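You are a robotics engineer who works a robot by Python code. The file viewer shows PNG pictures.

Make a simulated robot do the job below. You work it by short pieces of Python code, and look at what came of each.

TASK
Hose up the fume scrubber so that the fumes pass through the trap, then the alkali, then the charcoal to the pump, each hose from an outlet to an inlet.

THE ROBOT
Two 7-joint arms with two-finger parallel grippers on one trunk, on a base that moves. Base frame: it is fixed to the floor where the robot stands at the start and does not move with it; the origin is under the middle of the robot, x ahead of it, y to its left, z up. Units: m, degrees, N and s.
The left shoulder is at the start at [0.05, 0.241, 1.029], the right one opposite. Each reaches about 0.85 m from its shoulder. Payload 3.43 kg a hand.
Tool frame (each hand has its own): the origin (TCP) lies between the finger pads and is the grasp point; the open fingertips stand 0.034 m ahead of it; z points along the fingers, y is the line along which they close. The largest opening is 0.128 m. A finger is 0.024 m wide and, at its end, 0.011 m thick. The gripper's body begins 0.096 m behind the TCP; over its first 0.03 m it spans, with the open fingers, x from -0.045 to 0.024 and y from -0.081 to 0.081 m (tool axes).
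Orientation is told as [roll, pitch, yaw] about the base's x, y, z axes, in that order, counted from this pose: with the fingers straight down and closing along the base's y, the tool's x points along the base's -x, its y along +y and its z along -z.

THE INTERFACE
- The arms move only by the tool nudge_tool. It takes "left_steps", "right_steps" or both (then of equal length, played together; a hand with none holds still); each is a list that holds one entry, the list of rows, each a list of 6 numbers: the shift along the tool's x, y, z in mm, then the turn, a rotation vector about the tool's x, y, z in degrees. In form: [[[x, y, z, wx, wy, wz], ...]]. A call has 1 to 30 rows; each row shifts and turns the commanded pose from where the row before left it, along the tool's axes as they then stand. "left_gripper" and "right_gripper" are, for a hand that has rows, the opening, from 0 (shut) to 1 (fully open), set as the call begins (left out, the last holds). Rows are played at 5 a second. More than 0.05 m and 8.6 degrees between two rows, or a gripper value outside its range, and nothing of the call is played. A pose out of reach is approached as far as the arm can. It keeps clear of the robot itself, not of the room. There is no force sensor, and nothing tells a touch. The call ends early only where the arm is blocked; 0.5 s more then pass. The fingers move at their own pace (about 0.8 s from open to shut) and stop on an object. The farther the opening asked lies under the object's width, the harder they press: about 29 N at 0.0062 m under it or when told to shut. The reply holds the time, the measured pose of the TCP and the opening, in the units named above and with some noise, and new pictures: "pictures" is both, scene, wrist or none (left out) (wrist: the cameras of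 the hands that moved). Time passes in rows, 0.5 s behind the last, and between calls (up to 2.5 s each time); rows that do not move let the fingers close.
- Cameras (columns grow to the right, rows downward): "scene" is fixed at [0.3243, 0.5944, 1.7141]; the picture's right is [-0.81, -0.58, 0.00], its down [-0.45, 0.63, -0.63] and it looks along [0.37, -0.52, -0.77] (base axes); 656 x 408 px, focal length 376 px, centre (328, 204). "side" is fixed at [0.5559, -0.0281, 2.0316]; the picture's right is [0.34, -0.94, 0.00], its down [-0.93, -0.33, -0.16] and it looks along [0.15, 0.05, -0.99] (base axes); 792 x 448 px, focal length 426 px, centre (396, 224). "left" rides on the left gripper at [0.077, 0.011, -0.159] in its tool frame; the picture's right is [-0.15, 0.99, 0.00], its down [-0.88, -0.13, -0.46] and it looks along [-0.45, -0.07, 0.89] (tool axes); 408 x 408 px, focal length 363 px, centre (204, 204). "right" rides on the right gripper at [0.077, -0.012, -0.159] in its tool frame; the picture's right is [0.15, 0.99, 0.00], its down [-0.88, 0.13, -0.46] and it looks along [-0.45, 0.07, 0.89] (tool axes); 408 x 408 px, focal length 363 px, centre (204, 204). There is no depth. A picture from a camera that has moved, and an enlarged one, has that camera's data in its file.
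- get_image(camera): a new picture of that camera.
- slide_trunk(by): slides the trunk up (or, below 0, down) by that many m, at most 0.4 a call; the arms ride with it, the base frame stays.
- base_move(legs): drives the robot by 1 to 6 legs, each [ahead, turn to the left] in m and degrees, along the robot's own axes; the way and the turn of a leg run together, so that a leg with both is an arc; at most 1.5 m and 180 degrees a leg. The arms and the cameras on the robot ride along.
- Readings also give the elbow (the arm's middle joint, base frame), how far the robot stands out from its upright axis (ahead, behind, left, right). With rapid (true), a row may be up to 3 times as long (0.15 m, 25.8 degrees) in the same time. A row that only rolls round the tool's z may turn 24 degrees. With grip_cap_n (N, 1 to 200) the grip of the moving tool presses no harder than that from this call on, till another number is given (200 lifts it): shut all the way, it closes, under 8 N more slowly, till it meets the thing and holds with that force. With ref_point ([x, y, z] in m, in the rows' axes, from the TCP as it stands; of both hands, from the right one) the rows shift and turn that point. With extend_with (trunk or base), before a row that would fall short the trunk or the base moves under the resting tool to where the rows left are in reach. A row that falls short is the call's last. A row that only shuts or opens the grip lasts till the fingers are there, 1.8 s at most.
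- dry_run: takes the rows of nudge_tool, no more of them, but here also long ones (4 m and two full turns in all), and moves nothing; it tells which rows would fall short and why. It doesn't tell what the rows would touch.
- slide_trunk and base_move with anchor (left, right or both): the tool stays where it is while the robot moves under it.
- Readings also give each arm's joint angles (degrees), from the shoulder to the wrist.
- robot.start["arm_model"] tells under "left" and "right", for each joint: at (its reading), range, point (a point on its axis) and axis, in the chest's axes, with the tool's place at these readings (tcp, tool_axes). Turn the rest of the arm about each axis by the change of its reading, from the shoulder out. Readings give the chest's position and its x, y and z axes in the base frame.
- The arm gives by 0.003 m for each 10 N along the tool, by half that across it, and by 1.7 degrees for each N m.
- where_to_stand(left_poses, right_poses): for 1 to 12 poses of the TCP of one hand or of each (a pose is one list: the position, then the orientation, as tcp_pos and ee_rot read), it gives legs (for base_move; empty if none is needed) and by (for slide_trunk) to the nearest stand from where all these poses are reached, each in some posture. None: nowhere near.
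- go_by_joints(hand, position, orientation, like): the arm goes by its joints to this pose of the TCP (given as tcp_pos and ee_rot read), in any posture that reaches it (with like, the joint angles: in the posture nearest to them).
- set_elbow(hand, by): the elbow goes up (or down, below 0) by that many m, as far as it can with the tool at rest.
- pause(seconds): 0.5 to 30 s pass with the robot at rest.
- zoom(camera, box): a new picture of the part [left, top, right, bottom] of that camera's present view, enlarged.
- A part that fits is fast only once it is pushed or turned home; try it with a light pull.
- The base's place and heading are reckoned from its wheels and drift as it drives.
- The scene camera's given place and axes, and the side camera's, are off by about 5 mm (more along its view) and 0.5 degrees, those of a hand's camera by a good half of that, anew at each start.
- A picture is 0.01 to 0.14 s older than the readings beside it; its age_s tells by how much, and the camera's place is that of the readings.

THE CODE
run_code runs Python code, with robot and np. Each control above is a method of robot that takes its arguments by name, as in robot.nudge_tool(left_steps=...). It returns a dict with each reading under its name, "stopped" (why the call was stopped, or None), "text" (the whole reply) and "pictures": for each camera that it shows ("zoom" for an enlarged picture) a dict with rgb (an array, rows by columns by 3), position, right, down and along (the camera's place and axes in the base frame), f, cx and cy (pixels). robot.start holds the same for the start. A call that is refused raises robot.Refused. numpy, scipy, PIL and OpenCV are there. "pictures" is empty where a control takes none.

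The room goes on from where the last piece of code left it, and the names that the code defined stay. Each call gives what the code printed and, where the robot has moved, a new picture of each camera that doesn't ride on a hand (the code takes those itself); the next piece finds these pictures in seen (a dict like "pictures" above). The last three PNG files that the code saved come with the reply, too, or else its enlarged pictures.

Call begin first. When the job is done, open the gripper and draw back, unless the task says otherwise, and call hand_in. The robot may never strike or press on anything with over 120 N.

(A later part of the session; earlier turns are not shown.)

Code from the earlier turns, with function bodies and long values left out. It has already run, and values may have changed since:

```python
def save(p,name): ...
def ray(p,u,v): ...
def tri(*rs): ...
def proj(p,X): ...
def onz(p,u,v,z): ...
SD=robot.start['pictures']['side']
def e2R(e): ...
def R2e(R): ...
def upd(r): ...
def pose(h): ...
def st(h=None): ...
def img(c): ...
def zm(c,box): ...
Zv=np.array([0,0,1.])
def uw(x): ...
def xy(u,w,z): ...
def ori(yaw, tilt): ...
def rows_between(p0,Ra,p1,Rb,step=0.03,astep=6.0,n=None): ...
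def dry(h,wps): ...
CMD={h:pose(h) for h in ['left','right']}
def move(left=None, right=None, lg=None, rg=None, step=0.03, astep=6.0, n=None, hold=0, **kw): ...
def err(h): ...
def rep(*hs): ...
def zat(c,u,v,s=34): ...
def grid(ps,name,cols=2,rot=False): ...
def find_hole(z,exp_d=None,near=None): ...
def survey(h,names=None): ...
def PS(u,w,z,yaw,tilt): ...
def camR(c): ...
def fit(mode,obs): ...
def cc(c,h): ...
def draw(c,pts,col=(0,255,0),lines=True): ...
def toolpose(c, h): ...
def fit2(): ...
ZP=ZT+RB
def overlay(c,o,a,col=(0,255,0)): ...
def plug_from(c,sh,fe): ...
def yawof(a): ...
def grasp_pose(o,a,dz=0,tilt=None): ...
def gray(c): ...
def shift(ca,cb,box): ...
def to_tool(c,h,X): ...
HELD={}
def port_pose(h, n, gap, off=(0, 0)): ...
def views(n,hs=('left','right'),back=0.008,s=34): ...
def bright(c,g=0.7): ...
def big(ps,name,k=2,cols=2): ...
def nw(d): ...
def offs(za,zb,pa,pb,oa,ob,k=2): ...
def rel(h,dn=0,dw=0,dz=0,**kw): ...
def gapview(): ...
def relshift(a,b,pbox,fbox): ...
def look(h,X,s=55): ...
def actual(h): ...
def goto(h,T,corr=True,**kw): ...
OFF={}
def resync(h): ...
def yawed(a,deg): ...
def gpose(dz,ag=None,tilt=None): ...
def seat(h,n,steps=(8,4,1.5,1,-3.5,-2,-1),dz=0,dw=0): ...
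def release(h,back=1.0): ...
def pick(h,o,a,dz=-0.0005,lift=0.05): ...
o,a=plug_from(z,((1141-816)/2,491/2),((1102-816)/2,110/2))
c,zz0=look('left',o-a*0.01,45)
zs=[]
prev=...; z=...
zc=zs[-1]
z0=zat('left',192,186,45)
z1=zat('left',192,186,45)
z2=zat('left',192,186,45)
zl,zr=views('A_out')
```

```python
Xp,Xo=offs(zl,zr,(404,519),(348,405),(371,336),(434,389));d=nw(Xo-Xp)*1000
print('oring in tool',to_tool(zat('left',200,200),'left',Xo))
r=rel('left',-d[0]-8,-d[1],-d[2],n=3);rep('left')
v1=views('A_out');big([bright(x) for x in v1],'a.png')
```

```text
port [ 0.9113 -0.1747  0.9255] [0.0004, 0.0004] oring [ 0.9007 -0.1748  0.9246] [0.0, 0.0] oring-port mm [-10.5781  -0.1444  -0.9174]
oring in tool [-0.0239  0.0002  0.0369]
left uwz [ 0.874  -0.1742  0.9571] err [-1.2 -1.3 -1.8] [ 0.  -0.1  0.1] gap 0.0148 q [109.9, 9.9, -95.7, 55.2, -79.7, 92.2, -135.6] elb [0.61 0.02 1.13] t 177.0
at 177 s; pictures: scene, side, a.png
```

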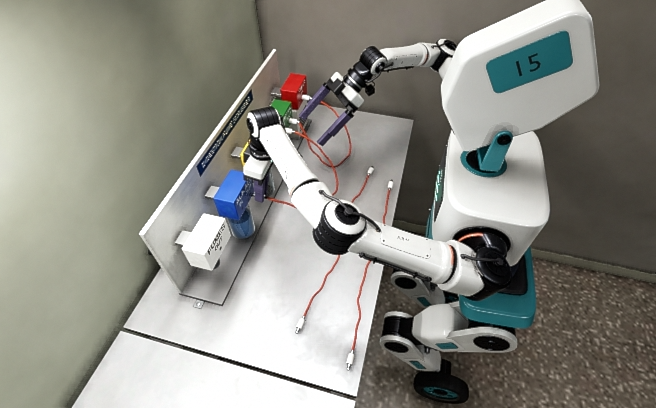

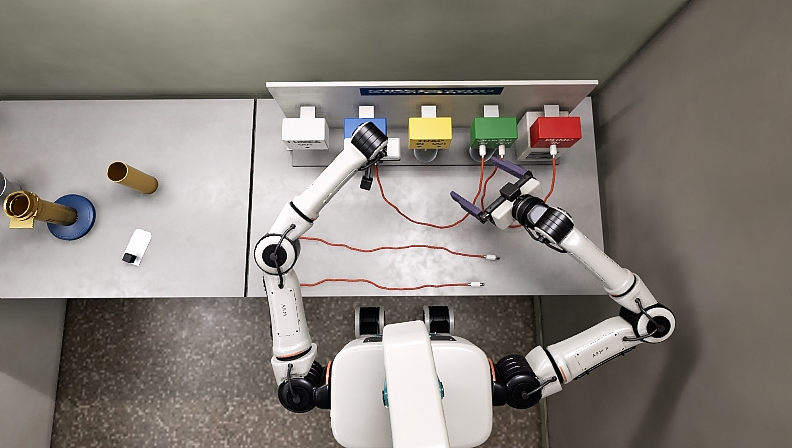

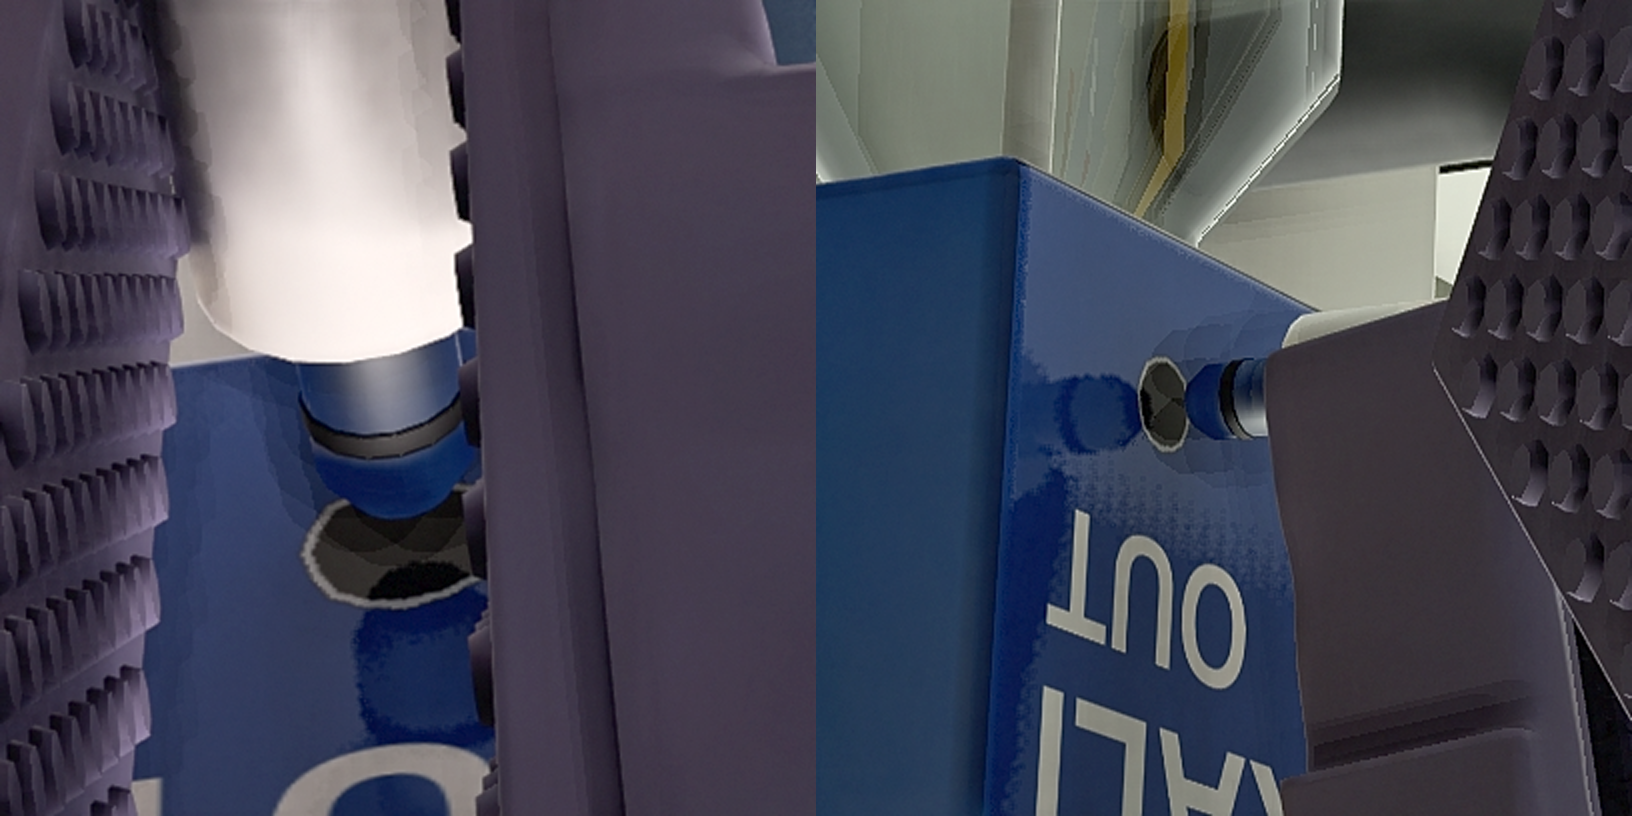

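```python
r=rel('left',8,0.3,0,n=5);rep('left')
v1=views('A_out');zA=zat('left',192,186,45)
r=rel('left',7,n=5);rep('left')
v2=views('A_out');zB=zat('left',192,186,45)
grid([bright(x) for x in v1+[zA]+v2+[zB]],'a.png',cols=3)
```

```text
left uwz [ 0.8814 -0.1737  0.9578] err [-1.8 -1.1 -1.1] [ 0.  -0.   0.2] gap 0.0148 q [109.5, 8.3, -95.8, 51.5, -79.8, 92.4, -137.8] elb [0.61 0.02 1.13] t 178.5
left uwz [ 0.8866 -0.1741  0.9573] err [-3.6 -1.3 -1.6] [-0.1  0.6  0.2] gap 0.0148 q [109.2, 6.5, -95.8, 47.7, -79.8, 93.0, -139.8] elb [0.62 0.01 1.13] t 180.0
at 180 s; pictures: scene, side, a.png
```

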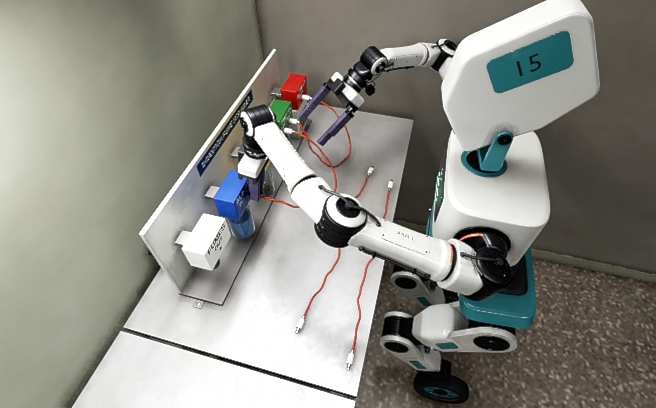

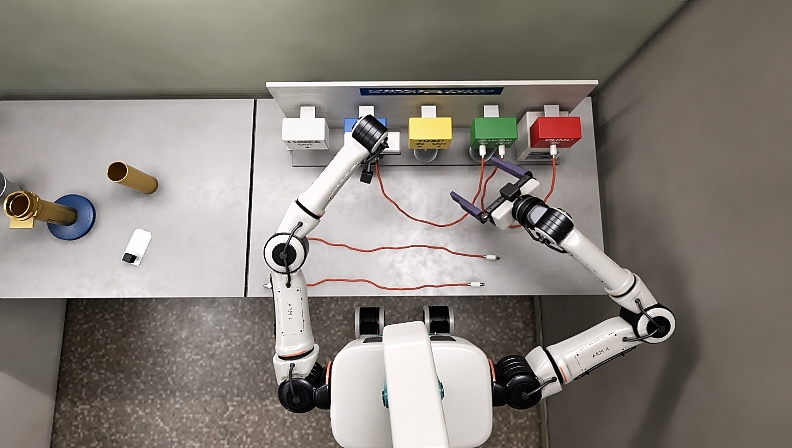

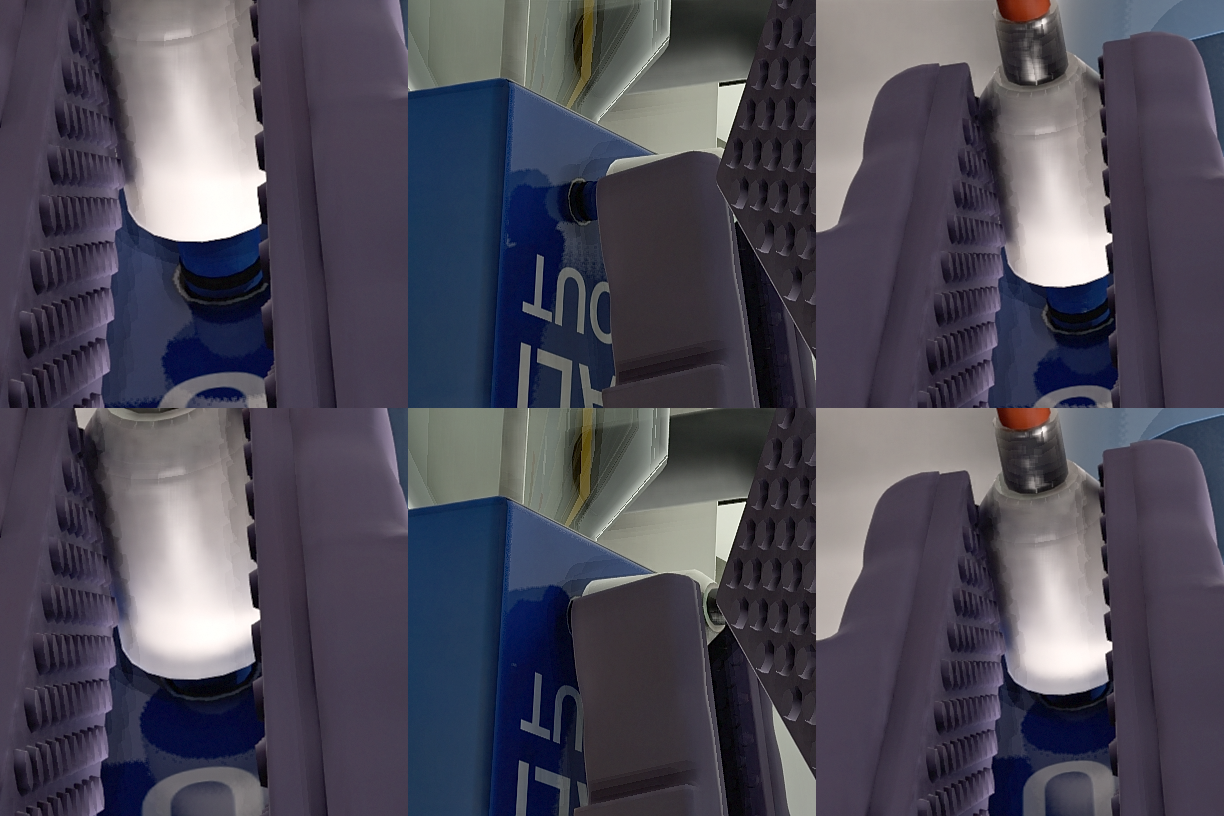

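```python
seat('left','A_out',steps=(4.5,2,1,-3.5,-2,-1.5))
va=views('A_out');zB=zat('left',192,186,45)
release('left',1.5)
r=rel('left',-50,0,20)
vb=views('A_out')
grid([bright(x) for x in va+[zB]+vb],'a.png',cols=3)
```

```text
4.5 tip gap by cam [-2.3 -1.5  1.1] err [-4.2 -1.2 -1.6] [-0.2  0.7  0.2]
2 tip gap by cam [-0.4 -1.4 -0.5] err [-4.8 -2.2 -1.5] [-0.1  0.7  0.2]
1 tip gap by cam [1.2 0.1 0.1] err [-5.4 -1.7 -0.1] [-0.1  0.7  0.1]
-3.5 tip gap by cam [-0.3 -2.  -0.9] err [-2.3 -1.7 -0.4] [-0.1  0.3  0.2]
-2 tip gap by cam [-0.5 -1.8  1.5] err [-0.4 -1.8 -0.5] [-0.1 -0.1  0.1]
-1.5 tip gap by cam [ 0.9 -0.9 -0.9] err [ 0.3 -1.6 -1.3] [ 0.  -0.4  0.1]
at 190 s; pictures: scene, side, a.png
```

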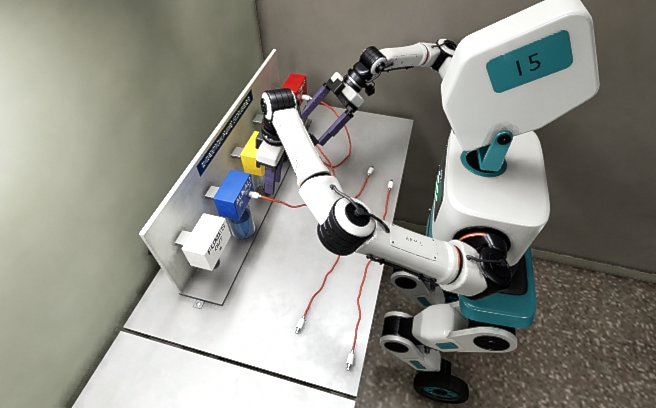

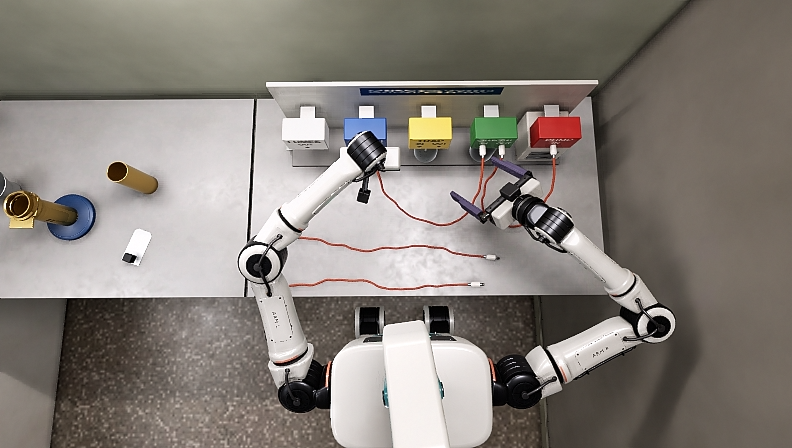

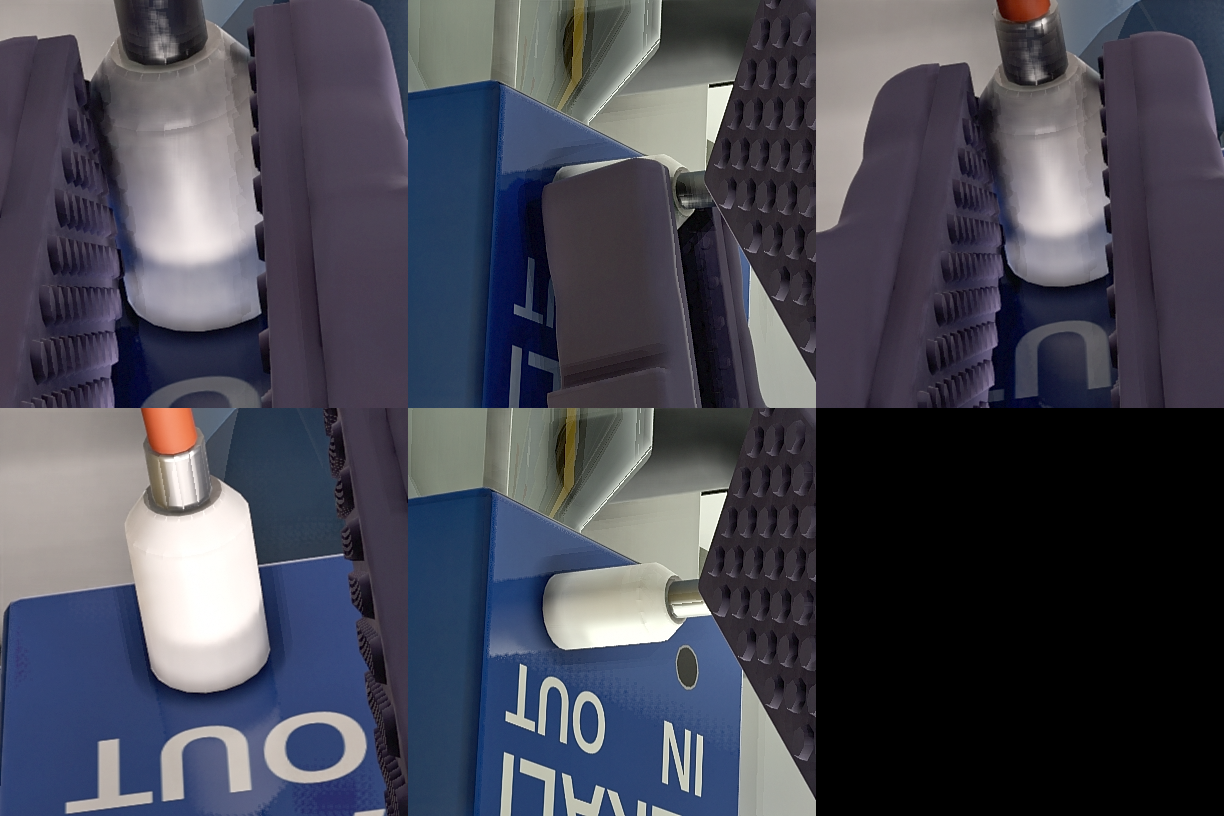

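```python
r=move(left=PS(0.78,-0.05,1.0,0,20),right=PS(0.70,-0.49,1.0,-10,15),rg=0.28);rep()
r=move(right=PS(0.62,-0.49,0.92,-97,10));rep('right')
r=move(right=PS(0.617,-0.485,0.84,-97,10),hold=2);rep('right')
X=xy(0.617,-0.497,ZP)
c,z=look('right',X,50);big([c,z],'a.png')
```

```text
left uwz [ 0.7786 -0.0511  0.998 ] err [-1.4 -1.1 -2. ] [-0.  -0.4  0.5] gap 0.0337 q [120.7, 43.3, -95.1, 100.3, -82.4, 90.6, -123.7] elb [0.53 0.19 1.15] t 192.1
right uwz [ 0.6977 -0.4897  0.9986] err [-2.3  0.3 -1.4] [-0.2  0.2  0.4] gap 0.0357 q [124.9, 53.0, -94.0, 112.4, -75.3, 98.6, -110.2] elb [ 0.49 -0.73  1.15] t 192.1
right uwz [ 0.6206 -0.4898  0.9172] err [ 0.6  0.2 -2.8] [0.4 0.2 0.3] gap 0.0357 q [126.5, 50.8, -107.6, 122.4, -67.4, 97.6, -15.3] elb [ 0.5  -0.72  1.15] t 195.4
right uwz [ 0.6153 -0.4831  0.8377] err [-1.7  1.9 -2.3] [0.2 0.2 0.1] gap 0.0357 q [117.0, 50.6, -112.0, 127.4, -78.5, 89.3, -10.5] elb [ 0.51 -0.72  1.12] t 196.5
at 197 s; pictures: scene, side, a.png
```

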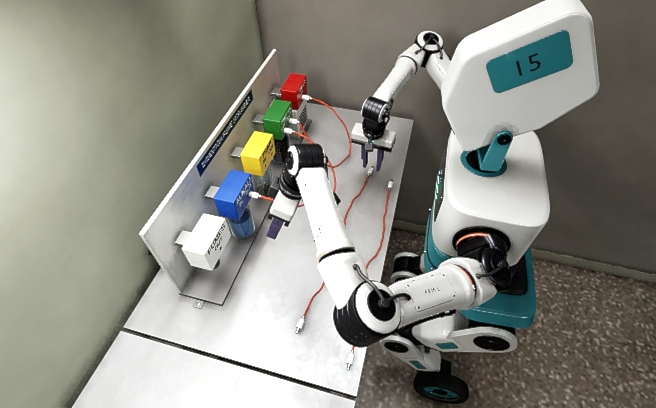

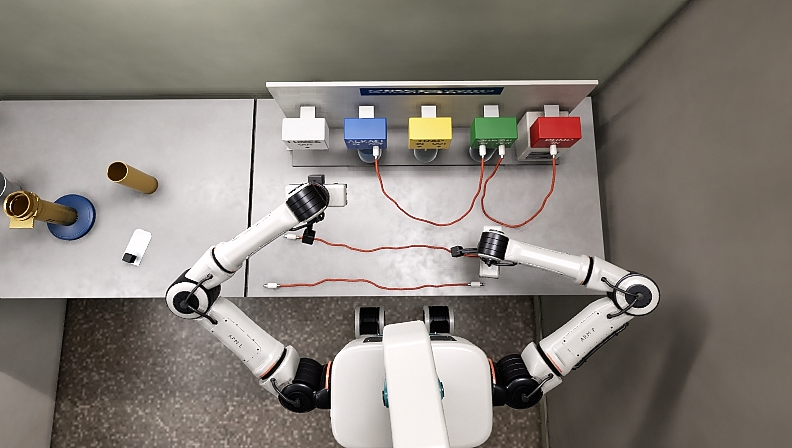

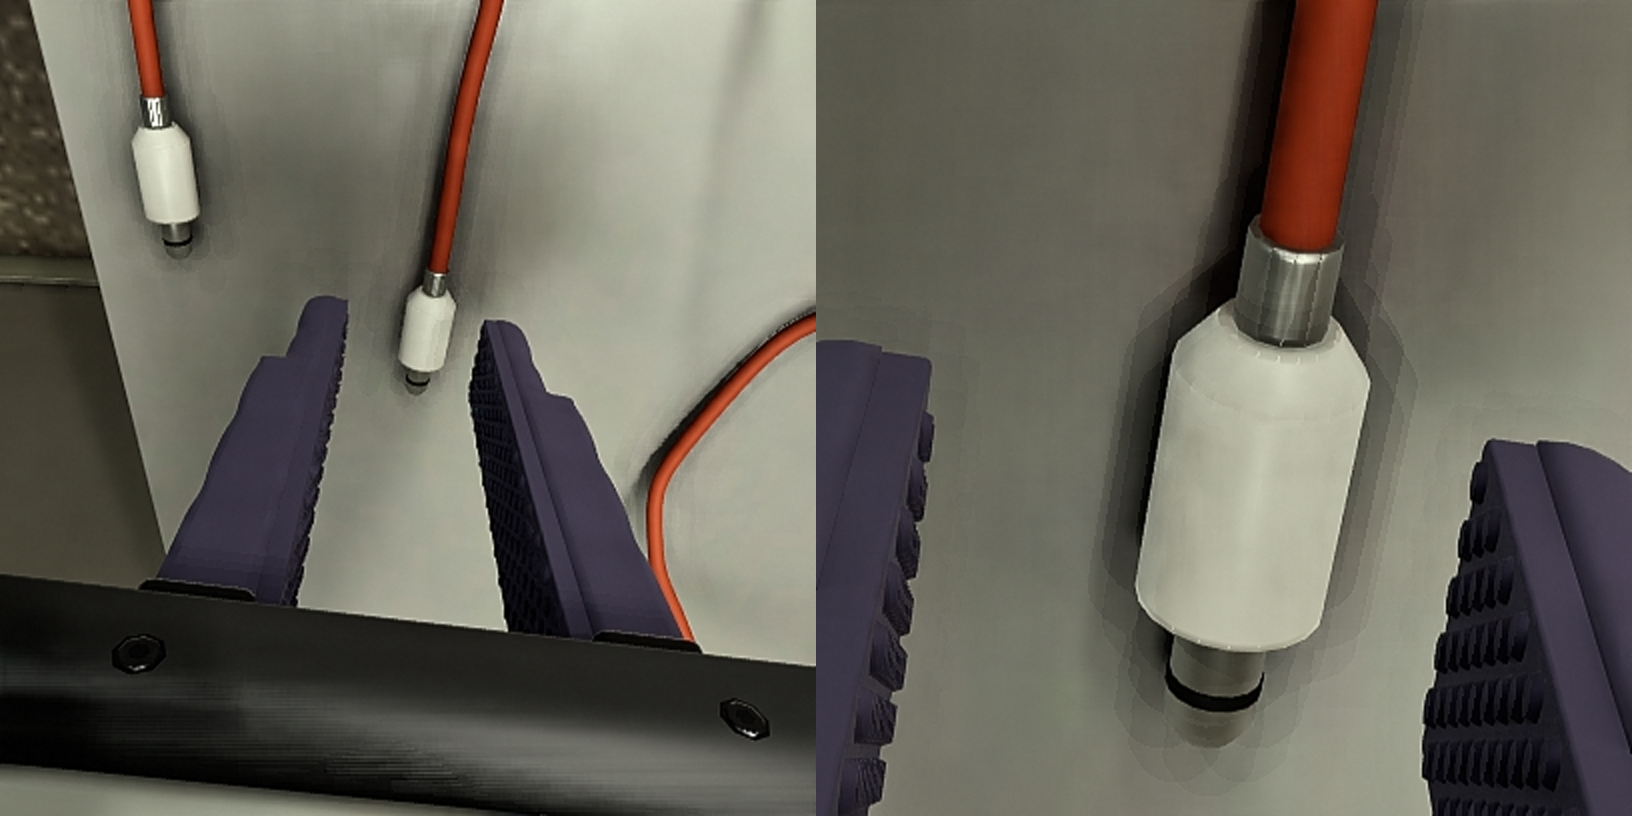

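```python
o,a=plug_from(z,((1226-816)/2,649/2),((1295-816)/2,251/2))
o=o-a*0.0005
r=goto('right',grasp_pose(o,a,0.025),corr=False)
zz=pick('right',o,a);grid(zz,'a.png',cols=3)
```

```text
shoulder [ 0.6178 -0.5151  0.769 ] yaw -97.2 len 0.0345
right goto err [1.1 2.6 2.1] [ 0.2  0.2 -0.1] q [117.1, 51.6, -115.0, 126.8, -80.5, 87.5, -12.4]
right goto err [-0.2  0.5  0. ] [ 0.2  0.1 -0.2] q [114.6, 51.8, -116.4, 127.3, -83.7, 85.6, -11.7]
right goto err [ 0.8  0.3 -1.2] [ 0.1  0.  -0. ] q [113.4, 51.6, -116.9, 127.1, -85.1, 84.7, -11.4]
held (array([-0.0161, -0.0007,  0.0306]), array([-0.9849, -0.0004,  0.173 ]))
right uwz [ 0.6179 -0.4949  0.8451] err [-3.7  1.7 -3.5] [0.3 0.2 0.2] gap 0.0147 q [118.6, 52.9, -112.1, 126.7, -77.7, 90.8, -13.2] elb [ 0.5  -0.73  1.12] t 202.1
at 202 s; pictures: scene, side, a.png
```

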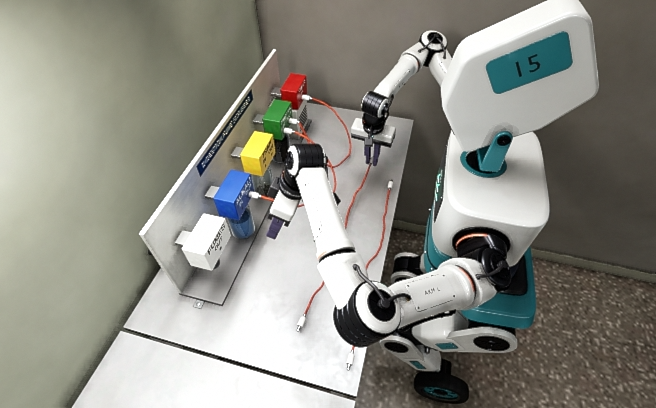

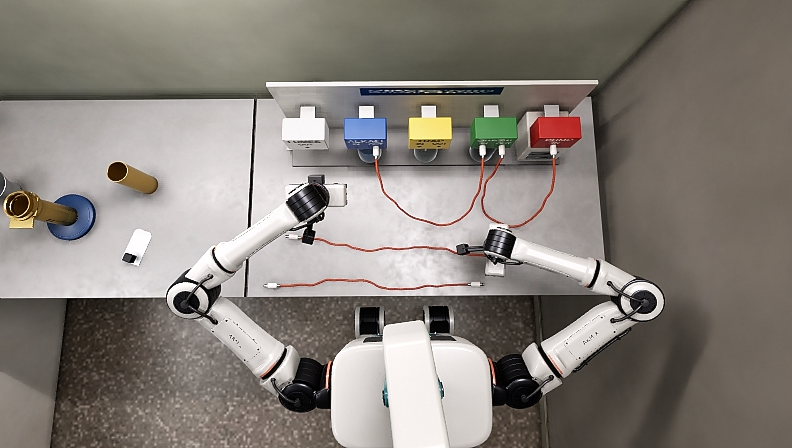

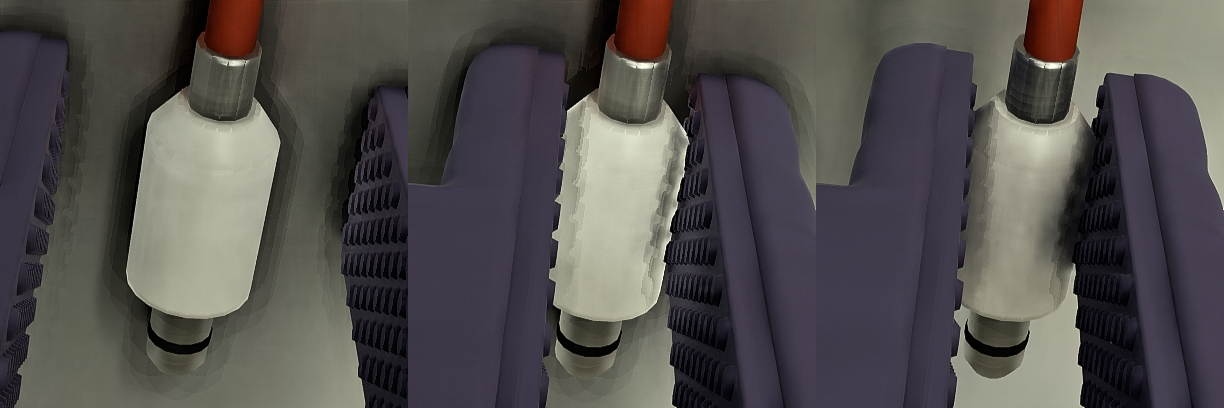

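```python
HELD['right']=(np.array([-0.017,0.0,0.0312]),np.array([-0.9848,0,0.1736]))
dry('left',[PS(0.80,-0.09,1.0,-42,45)])
r=move(left=PS(0.80,-0.09,1.0,-42,45),right=PS(0.68,-0.45,0.965,-60,10),lg=1.0,step=0.02);rep()
r=goto('right',port_pose('right','T_out',0.06),step=0.02,corr=False)
r=goto('right',port_pose('right','T_out',0.021),step=0.01)
zl,zr=views('T_out');big([bright(zl),bright(zr)],'a.png')
```

```text
left 2 every row is in reach
left uwz [ 0.799  -0.0919  0.9983] err [-1.  -1.9 -1.7] [ 0.  -0.3  0.4] gap 0.1278 q [107.6, 58.9, -86.6, 111.2, -84.7, 59.5, -166.4] elb [0.49 0.25 1.09] t 204.4
right uwz [ 0.6778 -0.4502  0.9619] err [-2.2 -0.2 -3.1] [-0.1  0.1  0. ] gap 0.0147 q [124.5, 41.7, -100.7, 110.3, -69.7, 99.2, -53.8] elb [ 0.53 -0.68  1.17] t 204.4
right goto err [ 0.8 -2.9 -0.7] [0.  0.3 0.1] q [111.6, 19.5, -95.4, 73.4, -79.0, 91.9, -125.9]
right goto err [-0.3  0.5  1.3] [-0.2  0.1  0.2] q [110.0, 13.9, -95.6, 60.0, -80.0, 92.1, -133.5]
at 210 s; pictures: scene, side, a.png
```

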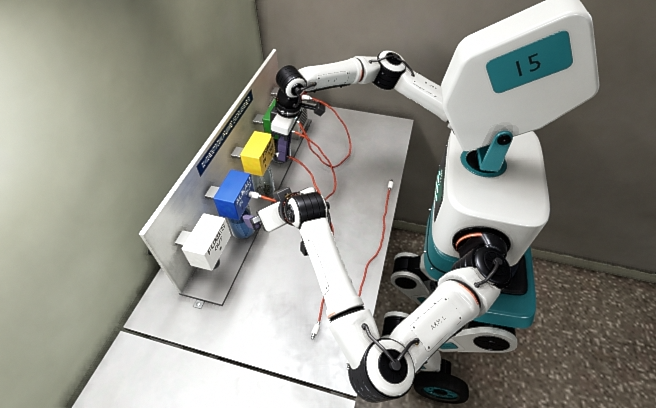

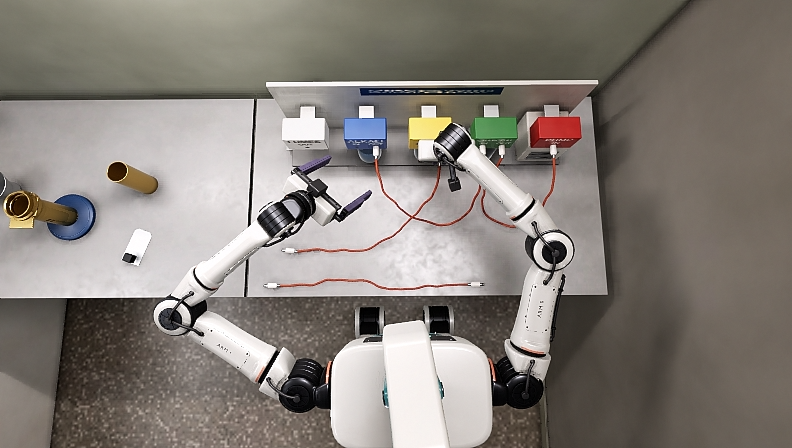

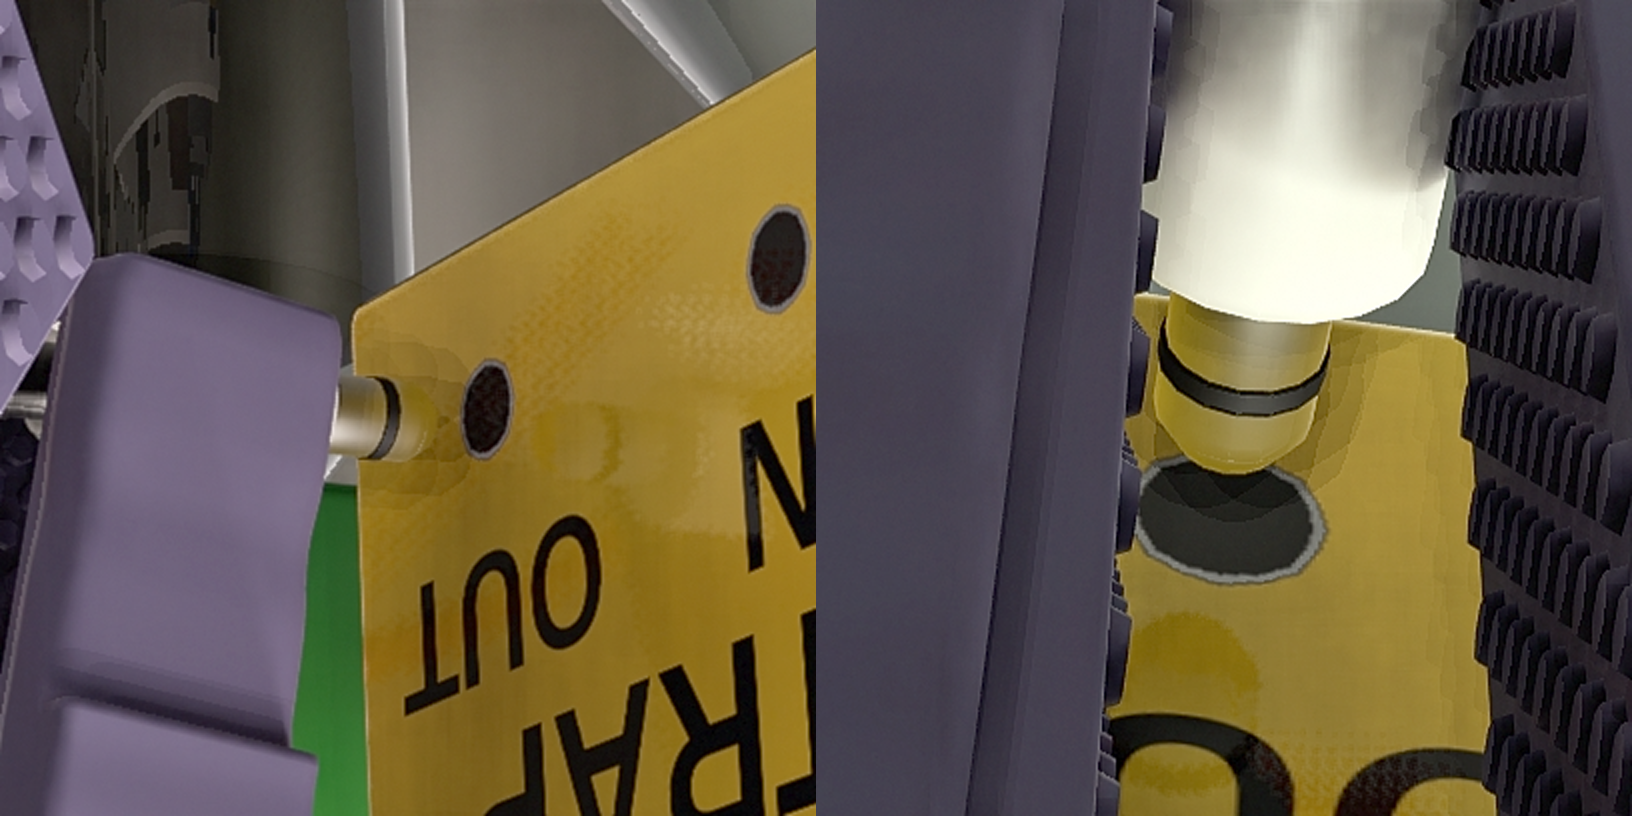

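```python
Xp,Xo=offs(zl,zr,(487,409),(413,519),(377,418),(428,353));d=nw(Xo-Xp)*1000
print('oring in tool',to_tool(zat('right',200,200),'right',Xo))
r=rel('right',-d[0]-8,-d[1],-d[2],n=3);rep('right')
v1=views('T_out')
r=rel('right',8,n=5);rep('right')
v2=views('T_out')
grid([bright(x) for x in v1+v2],'a.png')
```

```text
port [ 0.9105 -0.3427  0.9264] [0.0002, 0.0002] oring [ 0.8983 -0.3433  0.9283] [0.0003, 0.0003] oring-port mm [-12.1794  -0.7368   1.8674]
oring in tool [-0.0257 -0.0002  0.0321]
right uwz [ 0.873  -0.344   0.9521] err [ 0.4 -0.4 -3.5] [-0.2 -0.   0.1] gap 0.0147 q [109.6, 13.2, -95.7, 58.5, -80.2, 91.9, -134.4] elb [ 0.61 -0.55  1.13] t 210.8
right uwz [ 0.8794 -0.3441  0.9524] err [-1.3 -0.4 -3.2] [0.  0.4 0.1] gap 0.0147 q [109.2, 11.4, -95.8, 54.6, -80.3, 92.4, -136.3] elb [ 0.61 -0.53  1.13] t 212.3
at 212 s; pictures: scene, side, a.png
```

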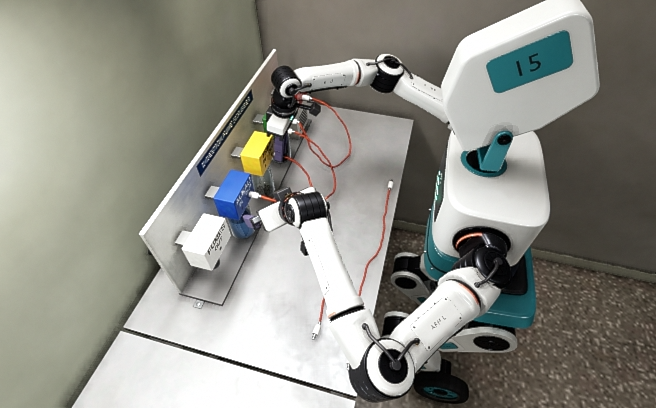

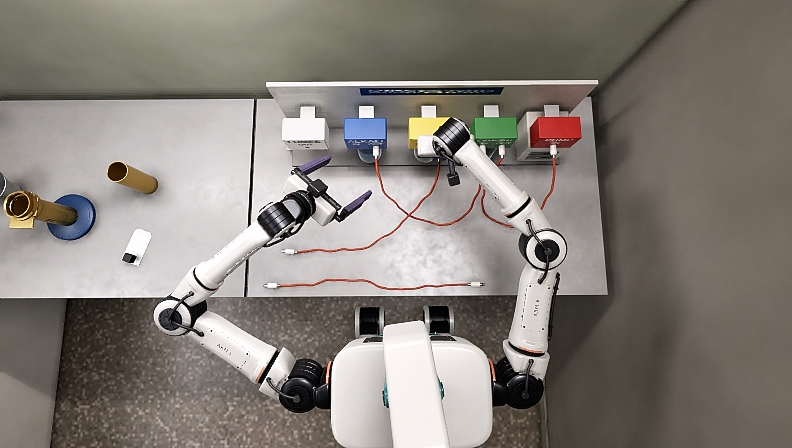

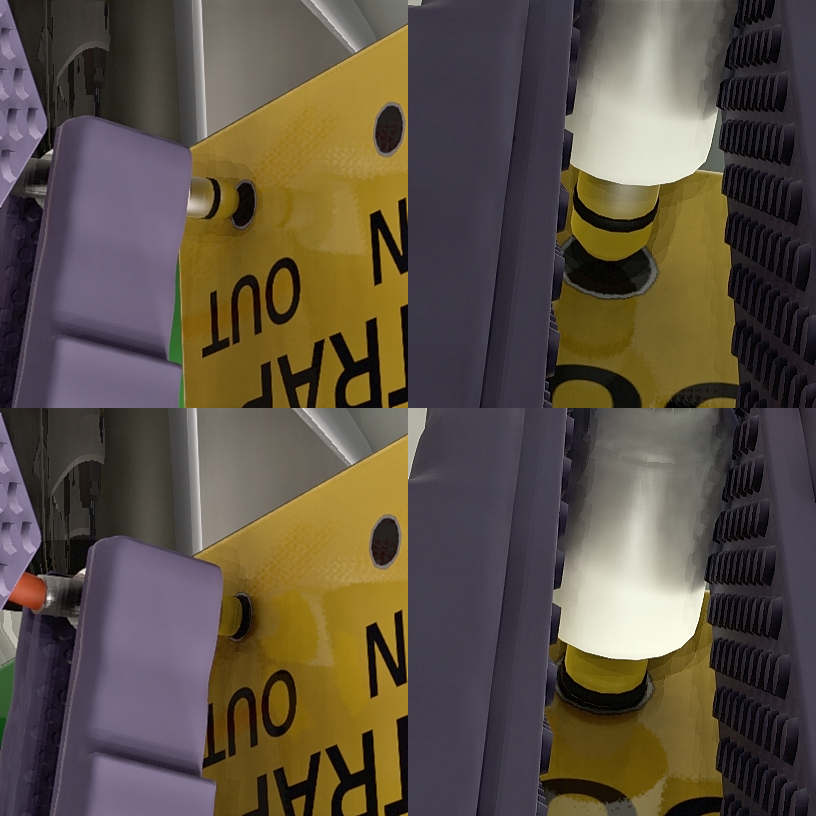

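```python
seat('right','T_out',steps=(8,4,1.5,1,-3.5,-2,-1.5),dz=0.3,dw=0.3)
release('right',1.5)
r=rel('right',-50,0,20)
vb=views('T_out')
X=onz(SD,288,251,0.75)+xy(0.002,-0.004,0);X[2]=ZP;q=uw(X);print(q)
r=move(left=PS(0.70,0.03,0.99,15,15),right=PS(0.78,-0.42,1.02,10,25),lg=0.28);rep()
r=move(left=PS(q[0],q[1]-0.01,0.92,85,10));
r=move(left=PS(q[0],q[1]-0.01,0.845,85,10),hold=2);rep('left')
c,z=look('left',X,55);big([c,z],'b.png')
grid([bright(x) for x in vb],'a.png')
```

```text
8 tip gap by cam [-3.   0.3  0.8] err [-6.  -0.8 -3.7] [0.2 0.8 0.2]
4 tip gap by cam [-0.6  0.3 -0.4] err [-4.6 -2.2 -2.4] [0.  0.8 0.1]
1.5 tip gap by cam [1.2 0.4 0.4] err [-5.6 -2.3 -2.3] [-0.1  0.9  0. ]
1 tip gap by cam [1.1 0.4 0.3] err [-6.6 -2.2 -2.3] [0. 1. 0.]
-3.5 tip gap by cam [ 0.8 -0.5 -1. ] err [-3.3 -2.2 -2.5] [0.  0.4 0.1]
-2 tip gap by cam [ 0.7 -0.5 -1.1] err [-1.3 -2.3 -2.5] [0.  0.4 0.1]
-1.5 tip gap by cam [-1.   0.5  0.3] err [ 0.  -2.2 -2.7] [0.1 0.1 0.3]
[0.6433 0.1004 0.769 ]
left uwz [0.6996 0.0286 0.9889] err [-0.4 -1.4 -1.1] [-0.  -0.2  0.2] gap 0.0358 q [122.6, 58.8, -93.0, 113.5, -78.8, 100.8, -110.7] elb [0.47 0.25 1.13] t 226.0
right uwz [ 0.7792 -0.4196  1.017 ] err [-0.8  0.4 -3. ] [0.1 0.2 0.4] gap 0.0334 q [120.1, 42.1, -91.6, 101.6, -83.3, 87.8, -129.3] elb [ 0.53 -0.68  1.15] t 226.0
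left uwz [0.6428 0.0915 0.844 ] err [-0.5  1.  -1. ] [0.1 0.  0. ] gap 0.0358 q [113.9, 69.6, -108.3, 123.1, -87.8, 96.3, -43.2] elb [0.44 0.27 1.08] t 229.9
at 230 s; pictures: scene, side, b.png, a.png
```

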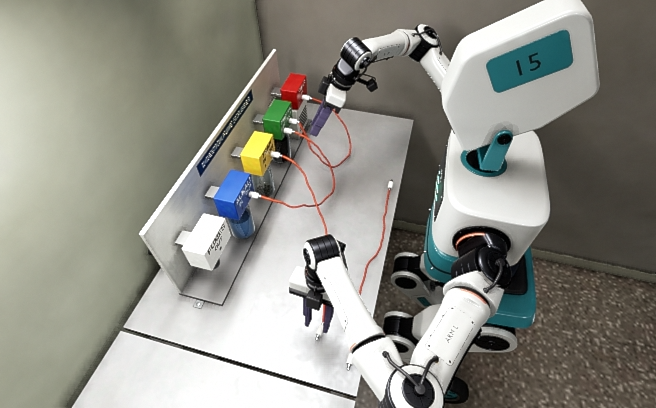

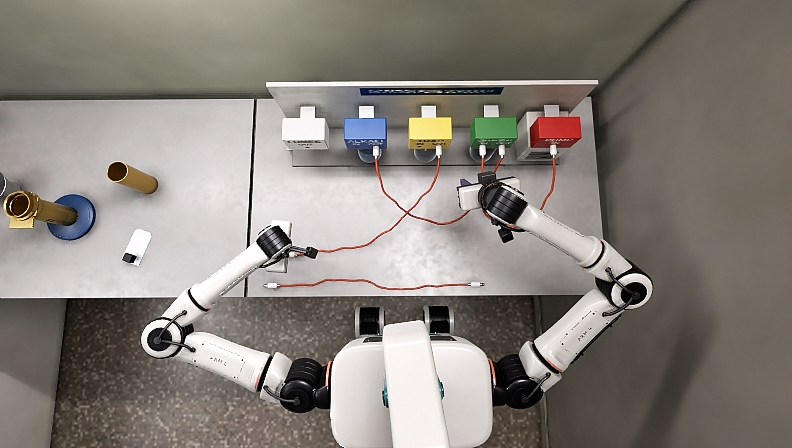

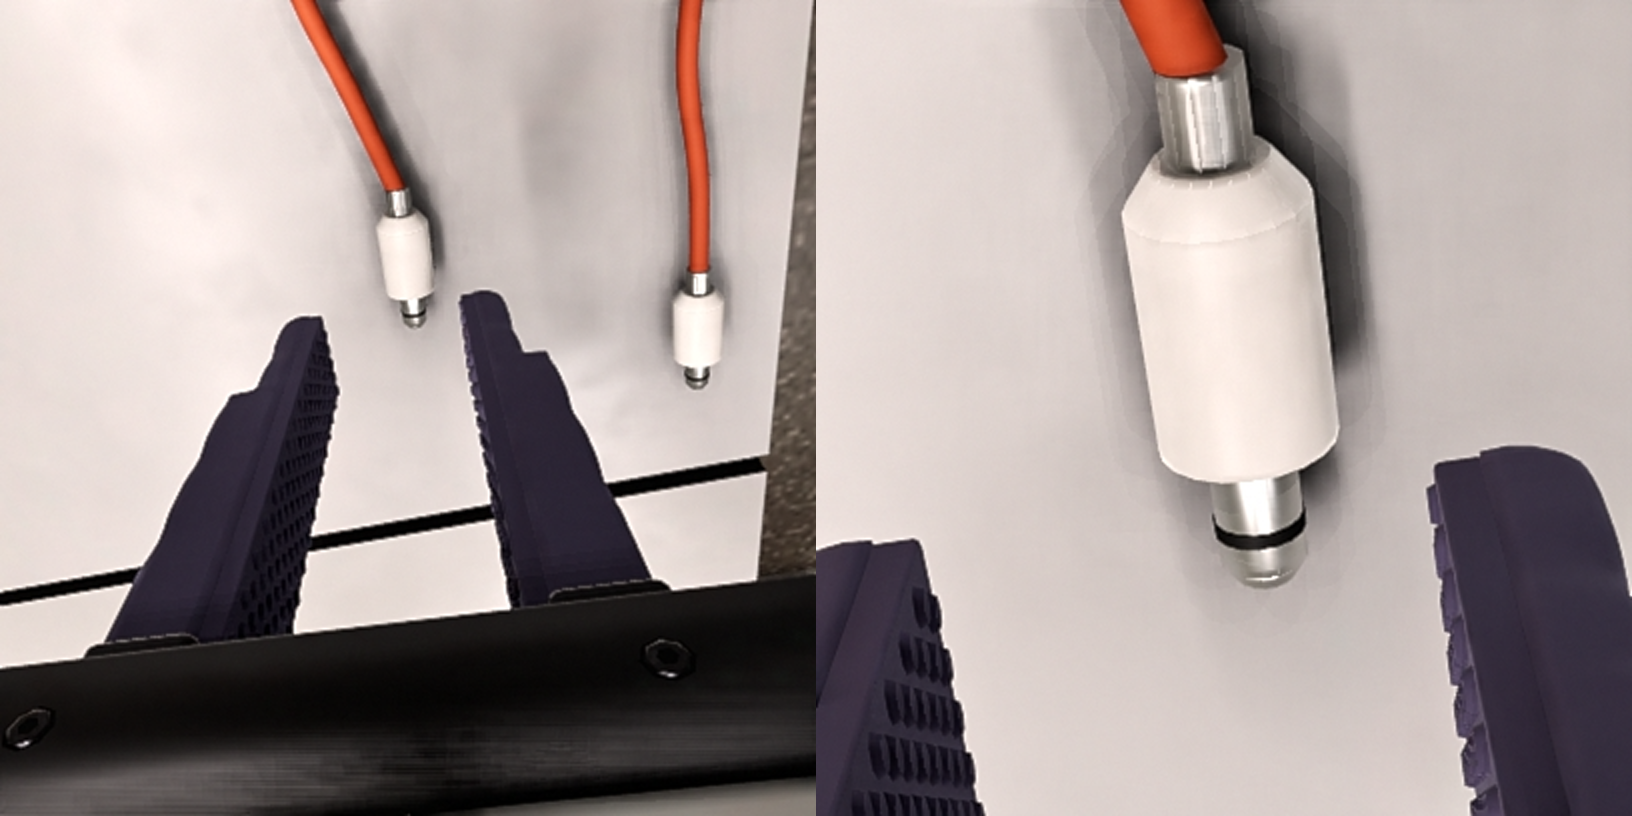

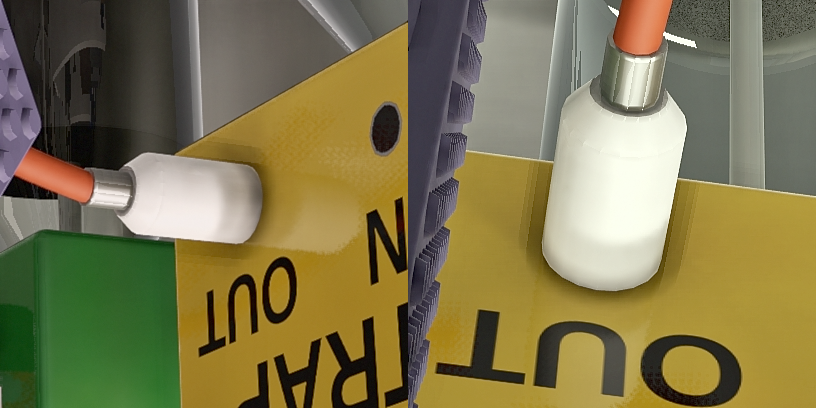

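```python
o,a=plug_from(z,((1253-816)/2,481/2),((1202-816)/2,76/2))
o=o-a*0.0005
r=goto('left',grasp_pose(o,a,0.025),corr=False)
zz=pick('left',o,a,dz=-0.001);grid(zz,'a.png',cols=3)
```

```text
shoulder [0.6416 0.1039 0.769 ] yaw 83.3 len 0.0342
left goto err [ 2.   0.7 -0.1] [ 0.  -0.1  0.2] q [111.2, 69.0, -109.3, 124.7, -90.4, 93.6, -42.6]
left goto err [-0.3  1.2  0.6] [ 0.  -0.1  0.1] q [109.0, 69.3, -110.2, 125.4, -92.7, 91.6, -41.8]
left goto err [-1.7 -0.3 -0. ] [ 0.  -0.   0.2] q [107.7, 69.2, -110.8, 125.4, -94.0, 90.5, -41.5]
held (array([-0.016 , -0.0016,  0.0313]), array([-0.9847,  0.0037,  0.1744]))
left uwz [0.6378 0.0836 0.8466] err [ 0.7  1.3 -2.2] [0.  0.1 0.2] gap 0.0144 q [112.5, 69.4, -105.8, 124.7, -87.3, 97.3, -43.0] elb [0.44 0.27 1.07] t 236.3
at 237 s; pictures: scene, side, a.png
```

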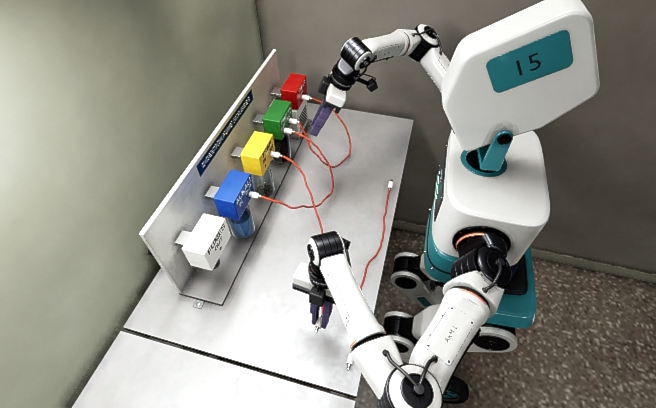

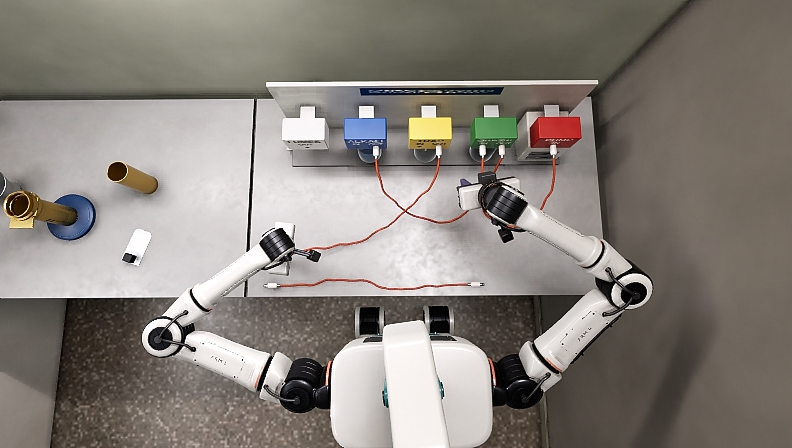

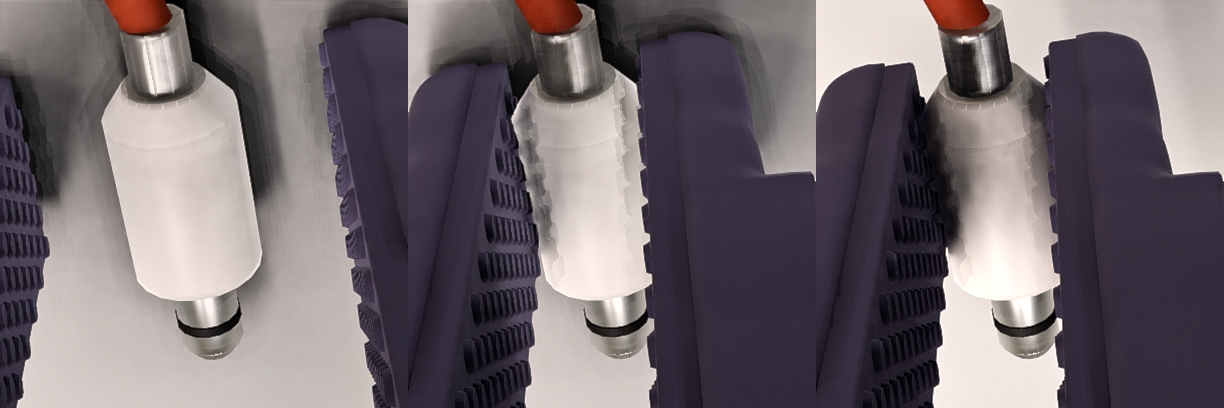

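```python
HELD['left']=(np.array([-0.0158,0.0,0.0322]),np.array([-0.9848,0,0.1736]))
r=move(left=PS(0.72,-0.02,0.96,45,10),step=0.02);rep('left')
r=goto('left',port_pose('left','A_in',0.065),step=0.02,corr=False)
dry('right',[PS(0.79,-0.39,1.0,46,48)])
r=move(right=PS(0.79,-0.39,1.0,45,48),rg=1.0,hold=1);rep('right')
r=goto('left',port_pose('left','A_in',0.021),step=0.01)
zl,zr=views('A_in');big([bright(zl),bright(zr)],'a.png')
```

```text
left uwz [ 0.7192 -0.0204  0.9564] err [-0.8 -0.4 -3.6] [ 0.3 -0.1  0.4] gap 0.0144 q [119.4, 45.6, -97.8, 105.5, -76.8, 99.7, -76.8] elb [0.52 0.2  1.15] t 238.8
left goto err [-0.4 -0.8  0.5] [-0.1 -0.2  0. ] q [110.5, 25.0, -93.1, 77.6, -81.2, 93.3, -127.9]
right 2 every row is in reach
right uwz [ 0.7903 -0.3895  0.9984] err [ 0.3  0.5 -1.6] [0.1 0.1 0.2] gap 0.128 q [105.3, 59.0, -84.6, 113.9, -85.7, 56.8, -165.7] elb [ 0.49 -0.75  1.08] t 242.8
left goto err [-1.3 -0.  -0.7] [-0.2 -0.2  0.5] q [108.8, 18.9, -93.3, 63.2, -82.5, 93.1, -136.7]
at 245 s; pictures: scene, side, a.png
```

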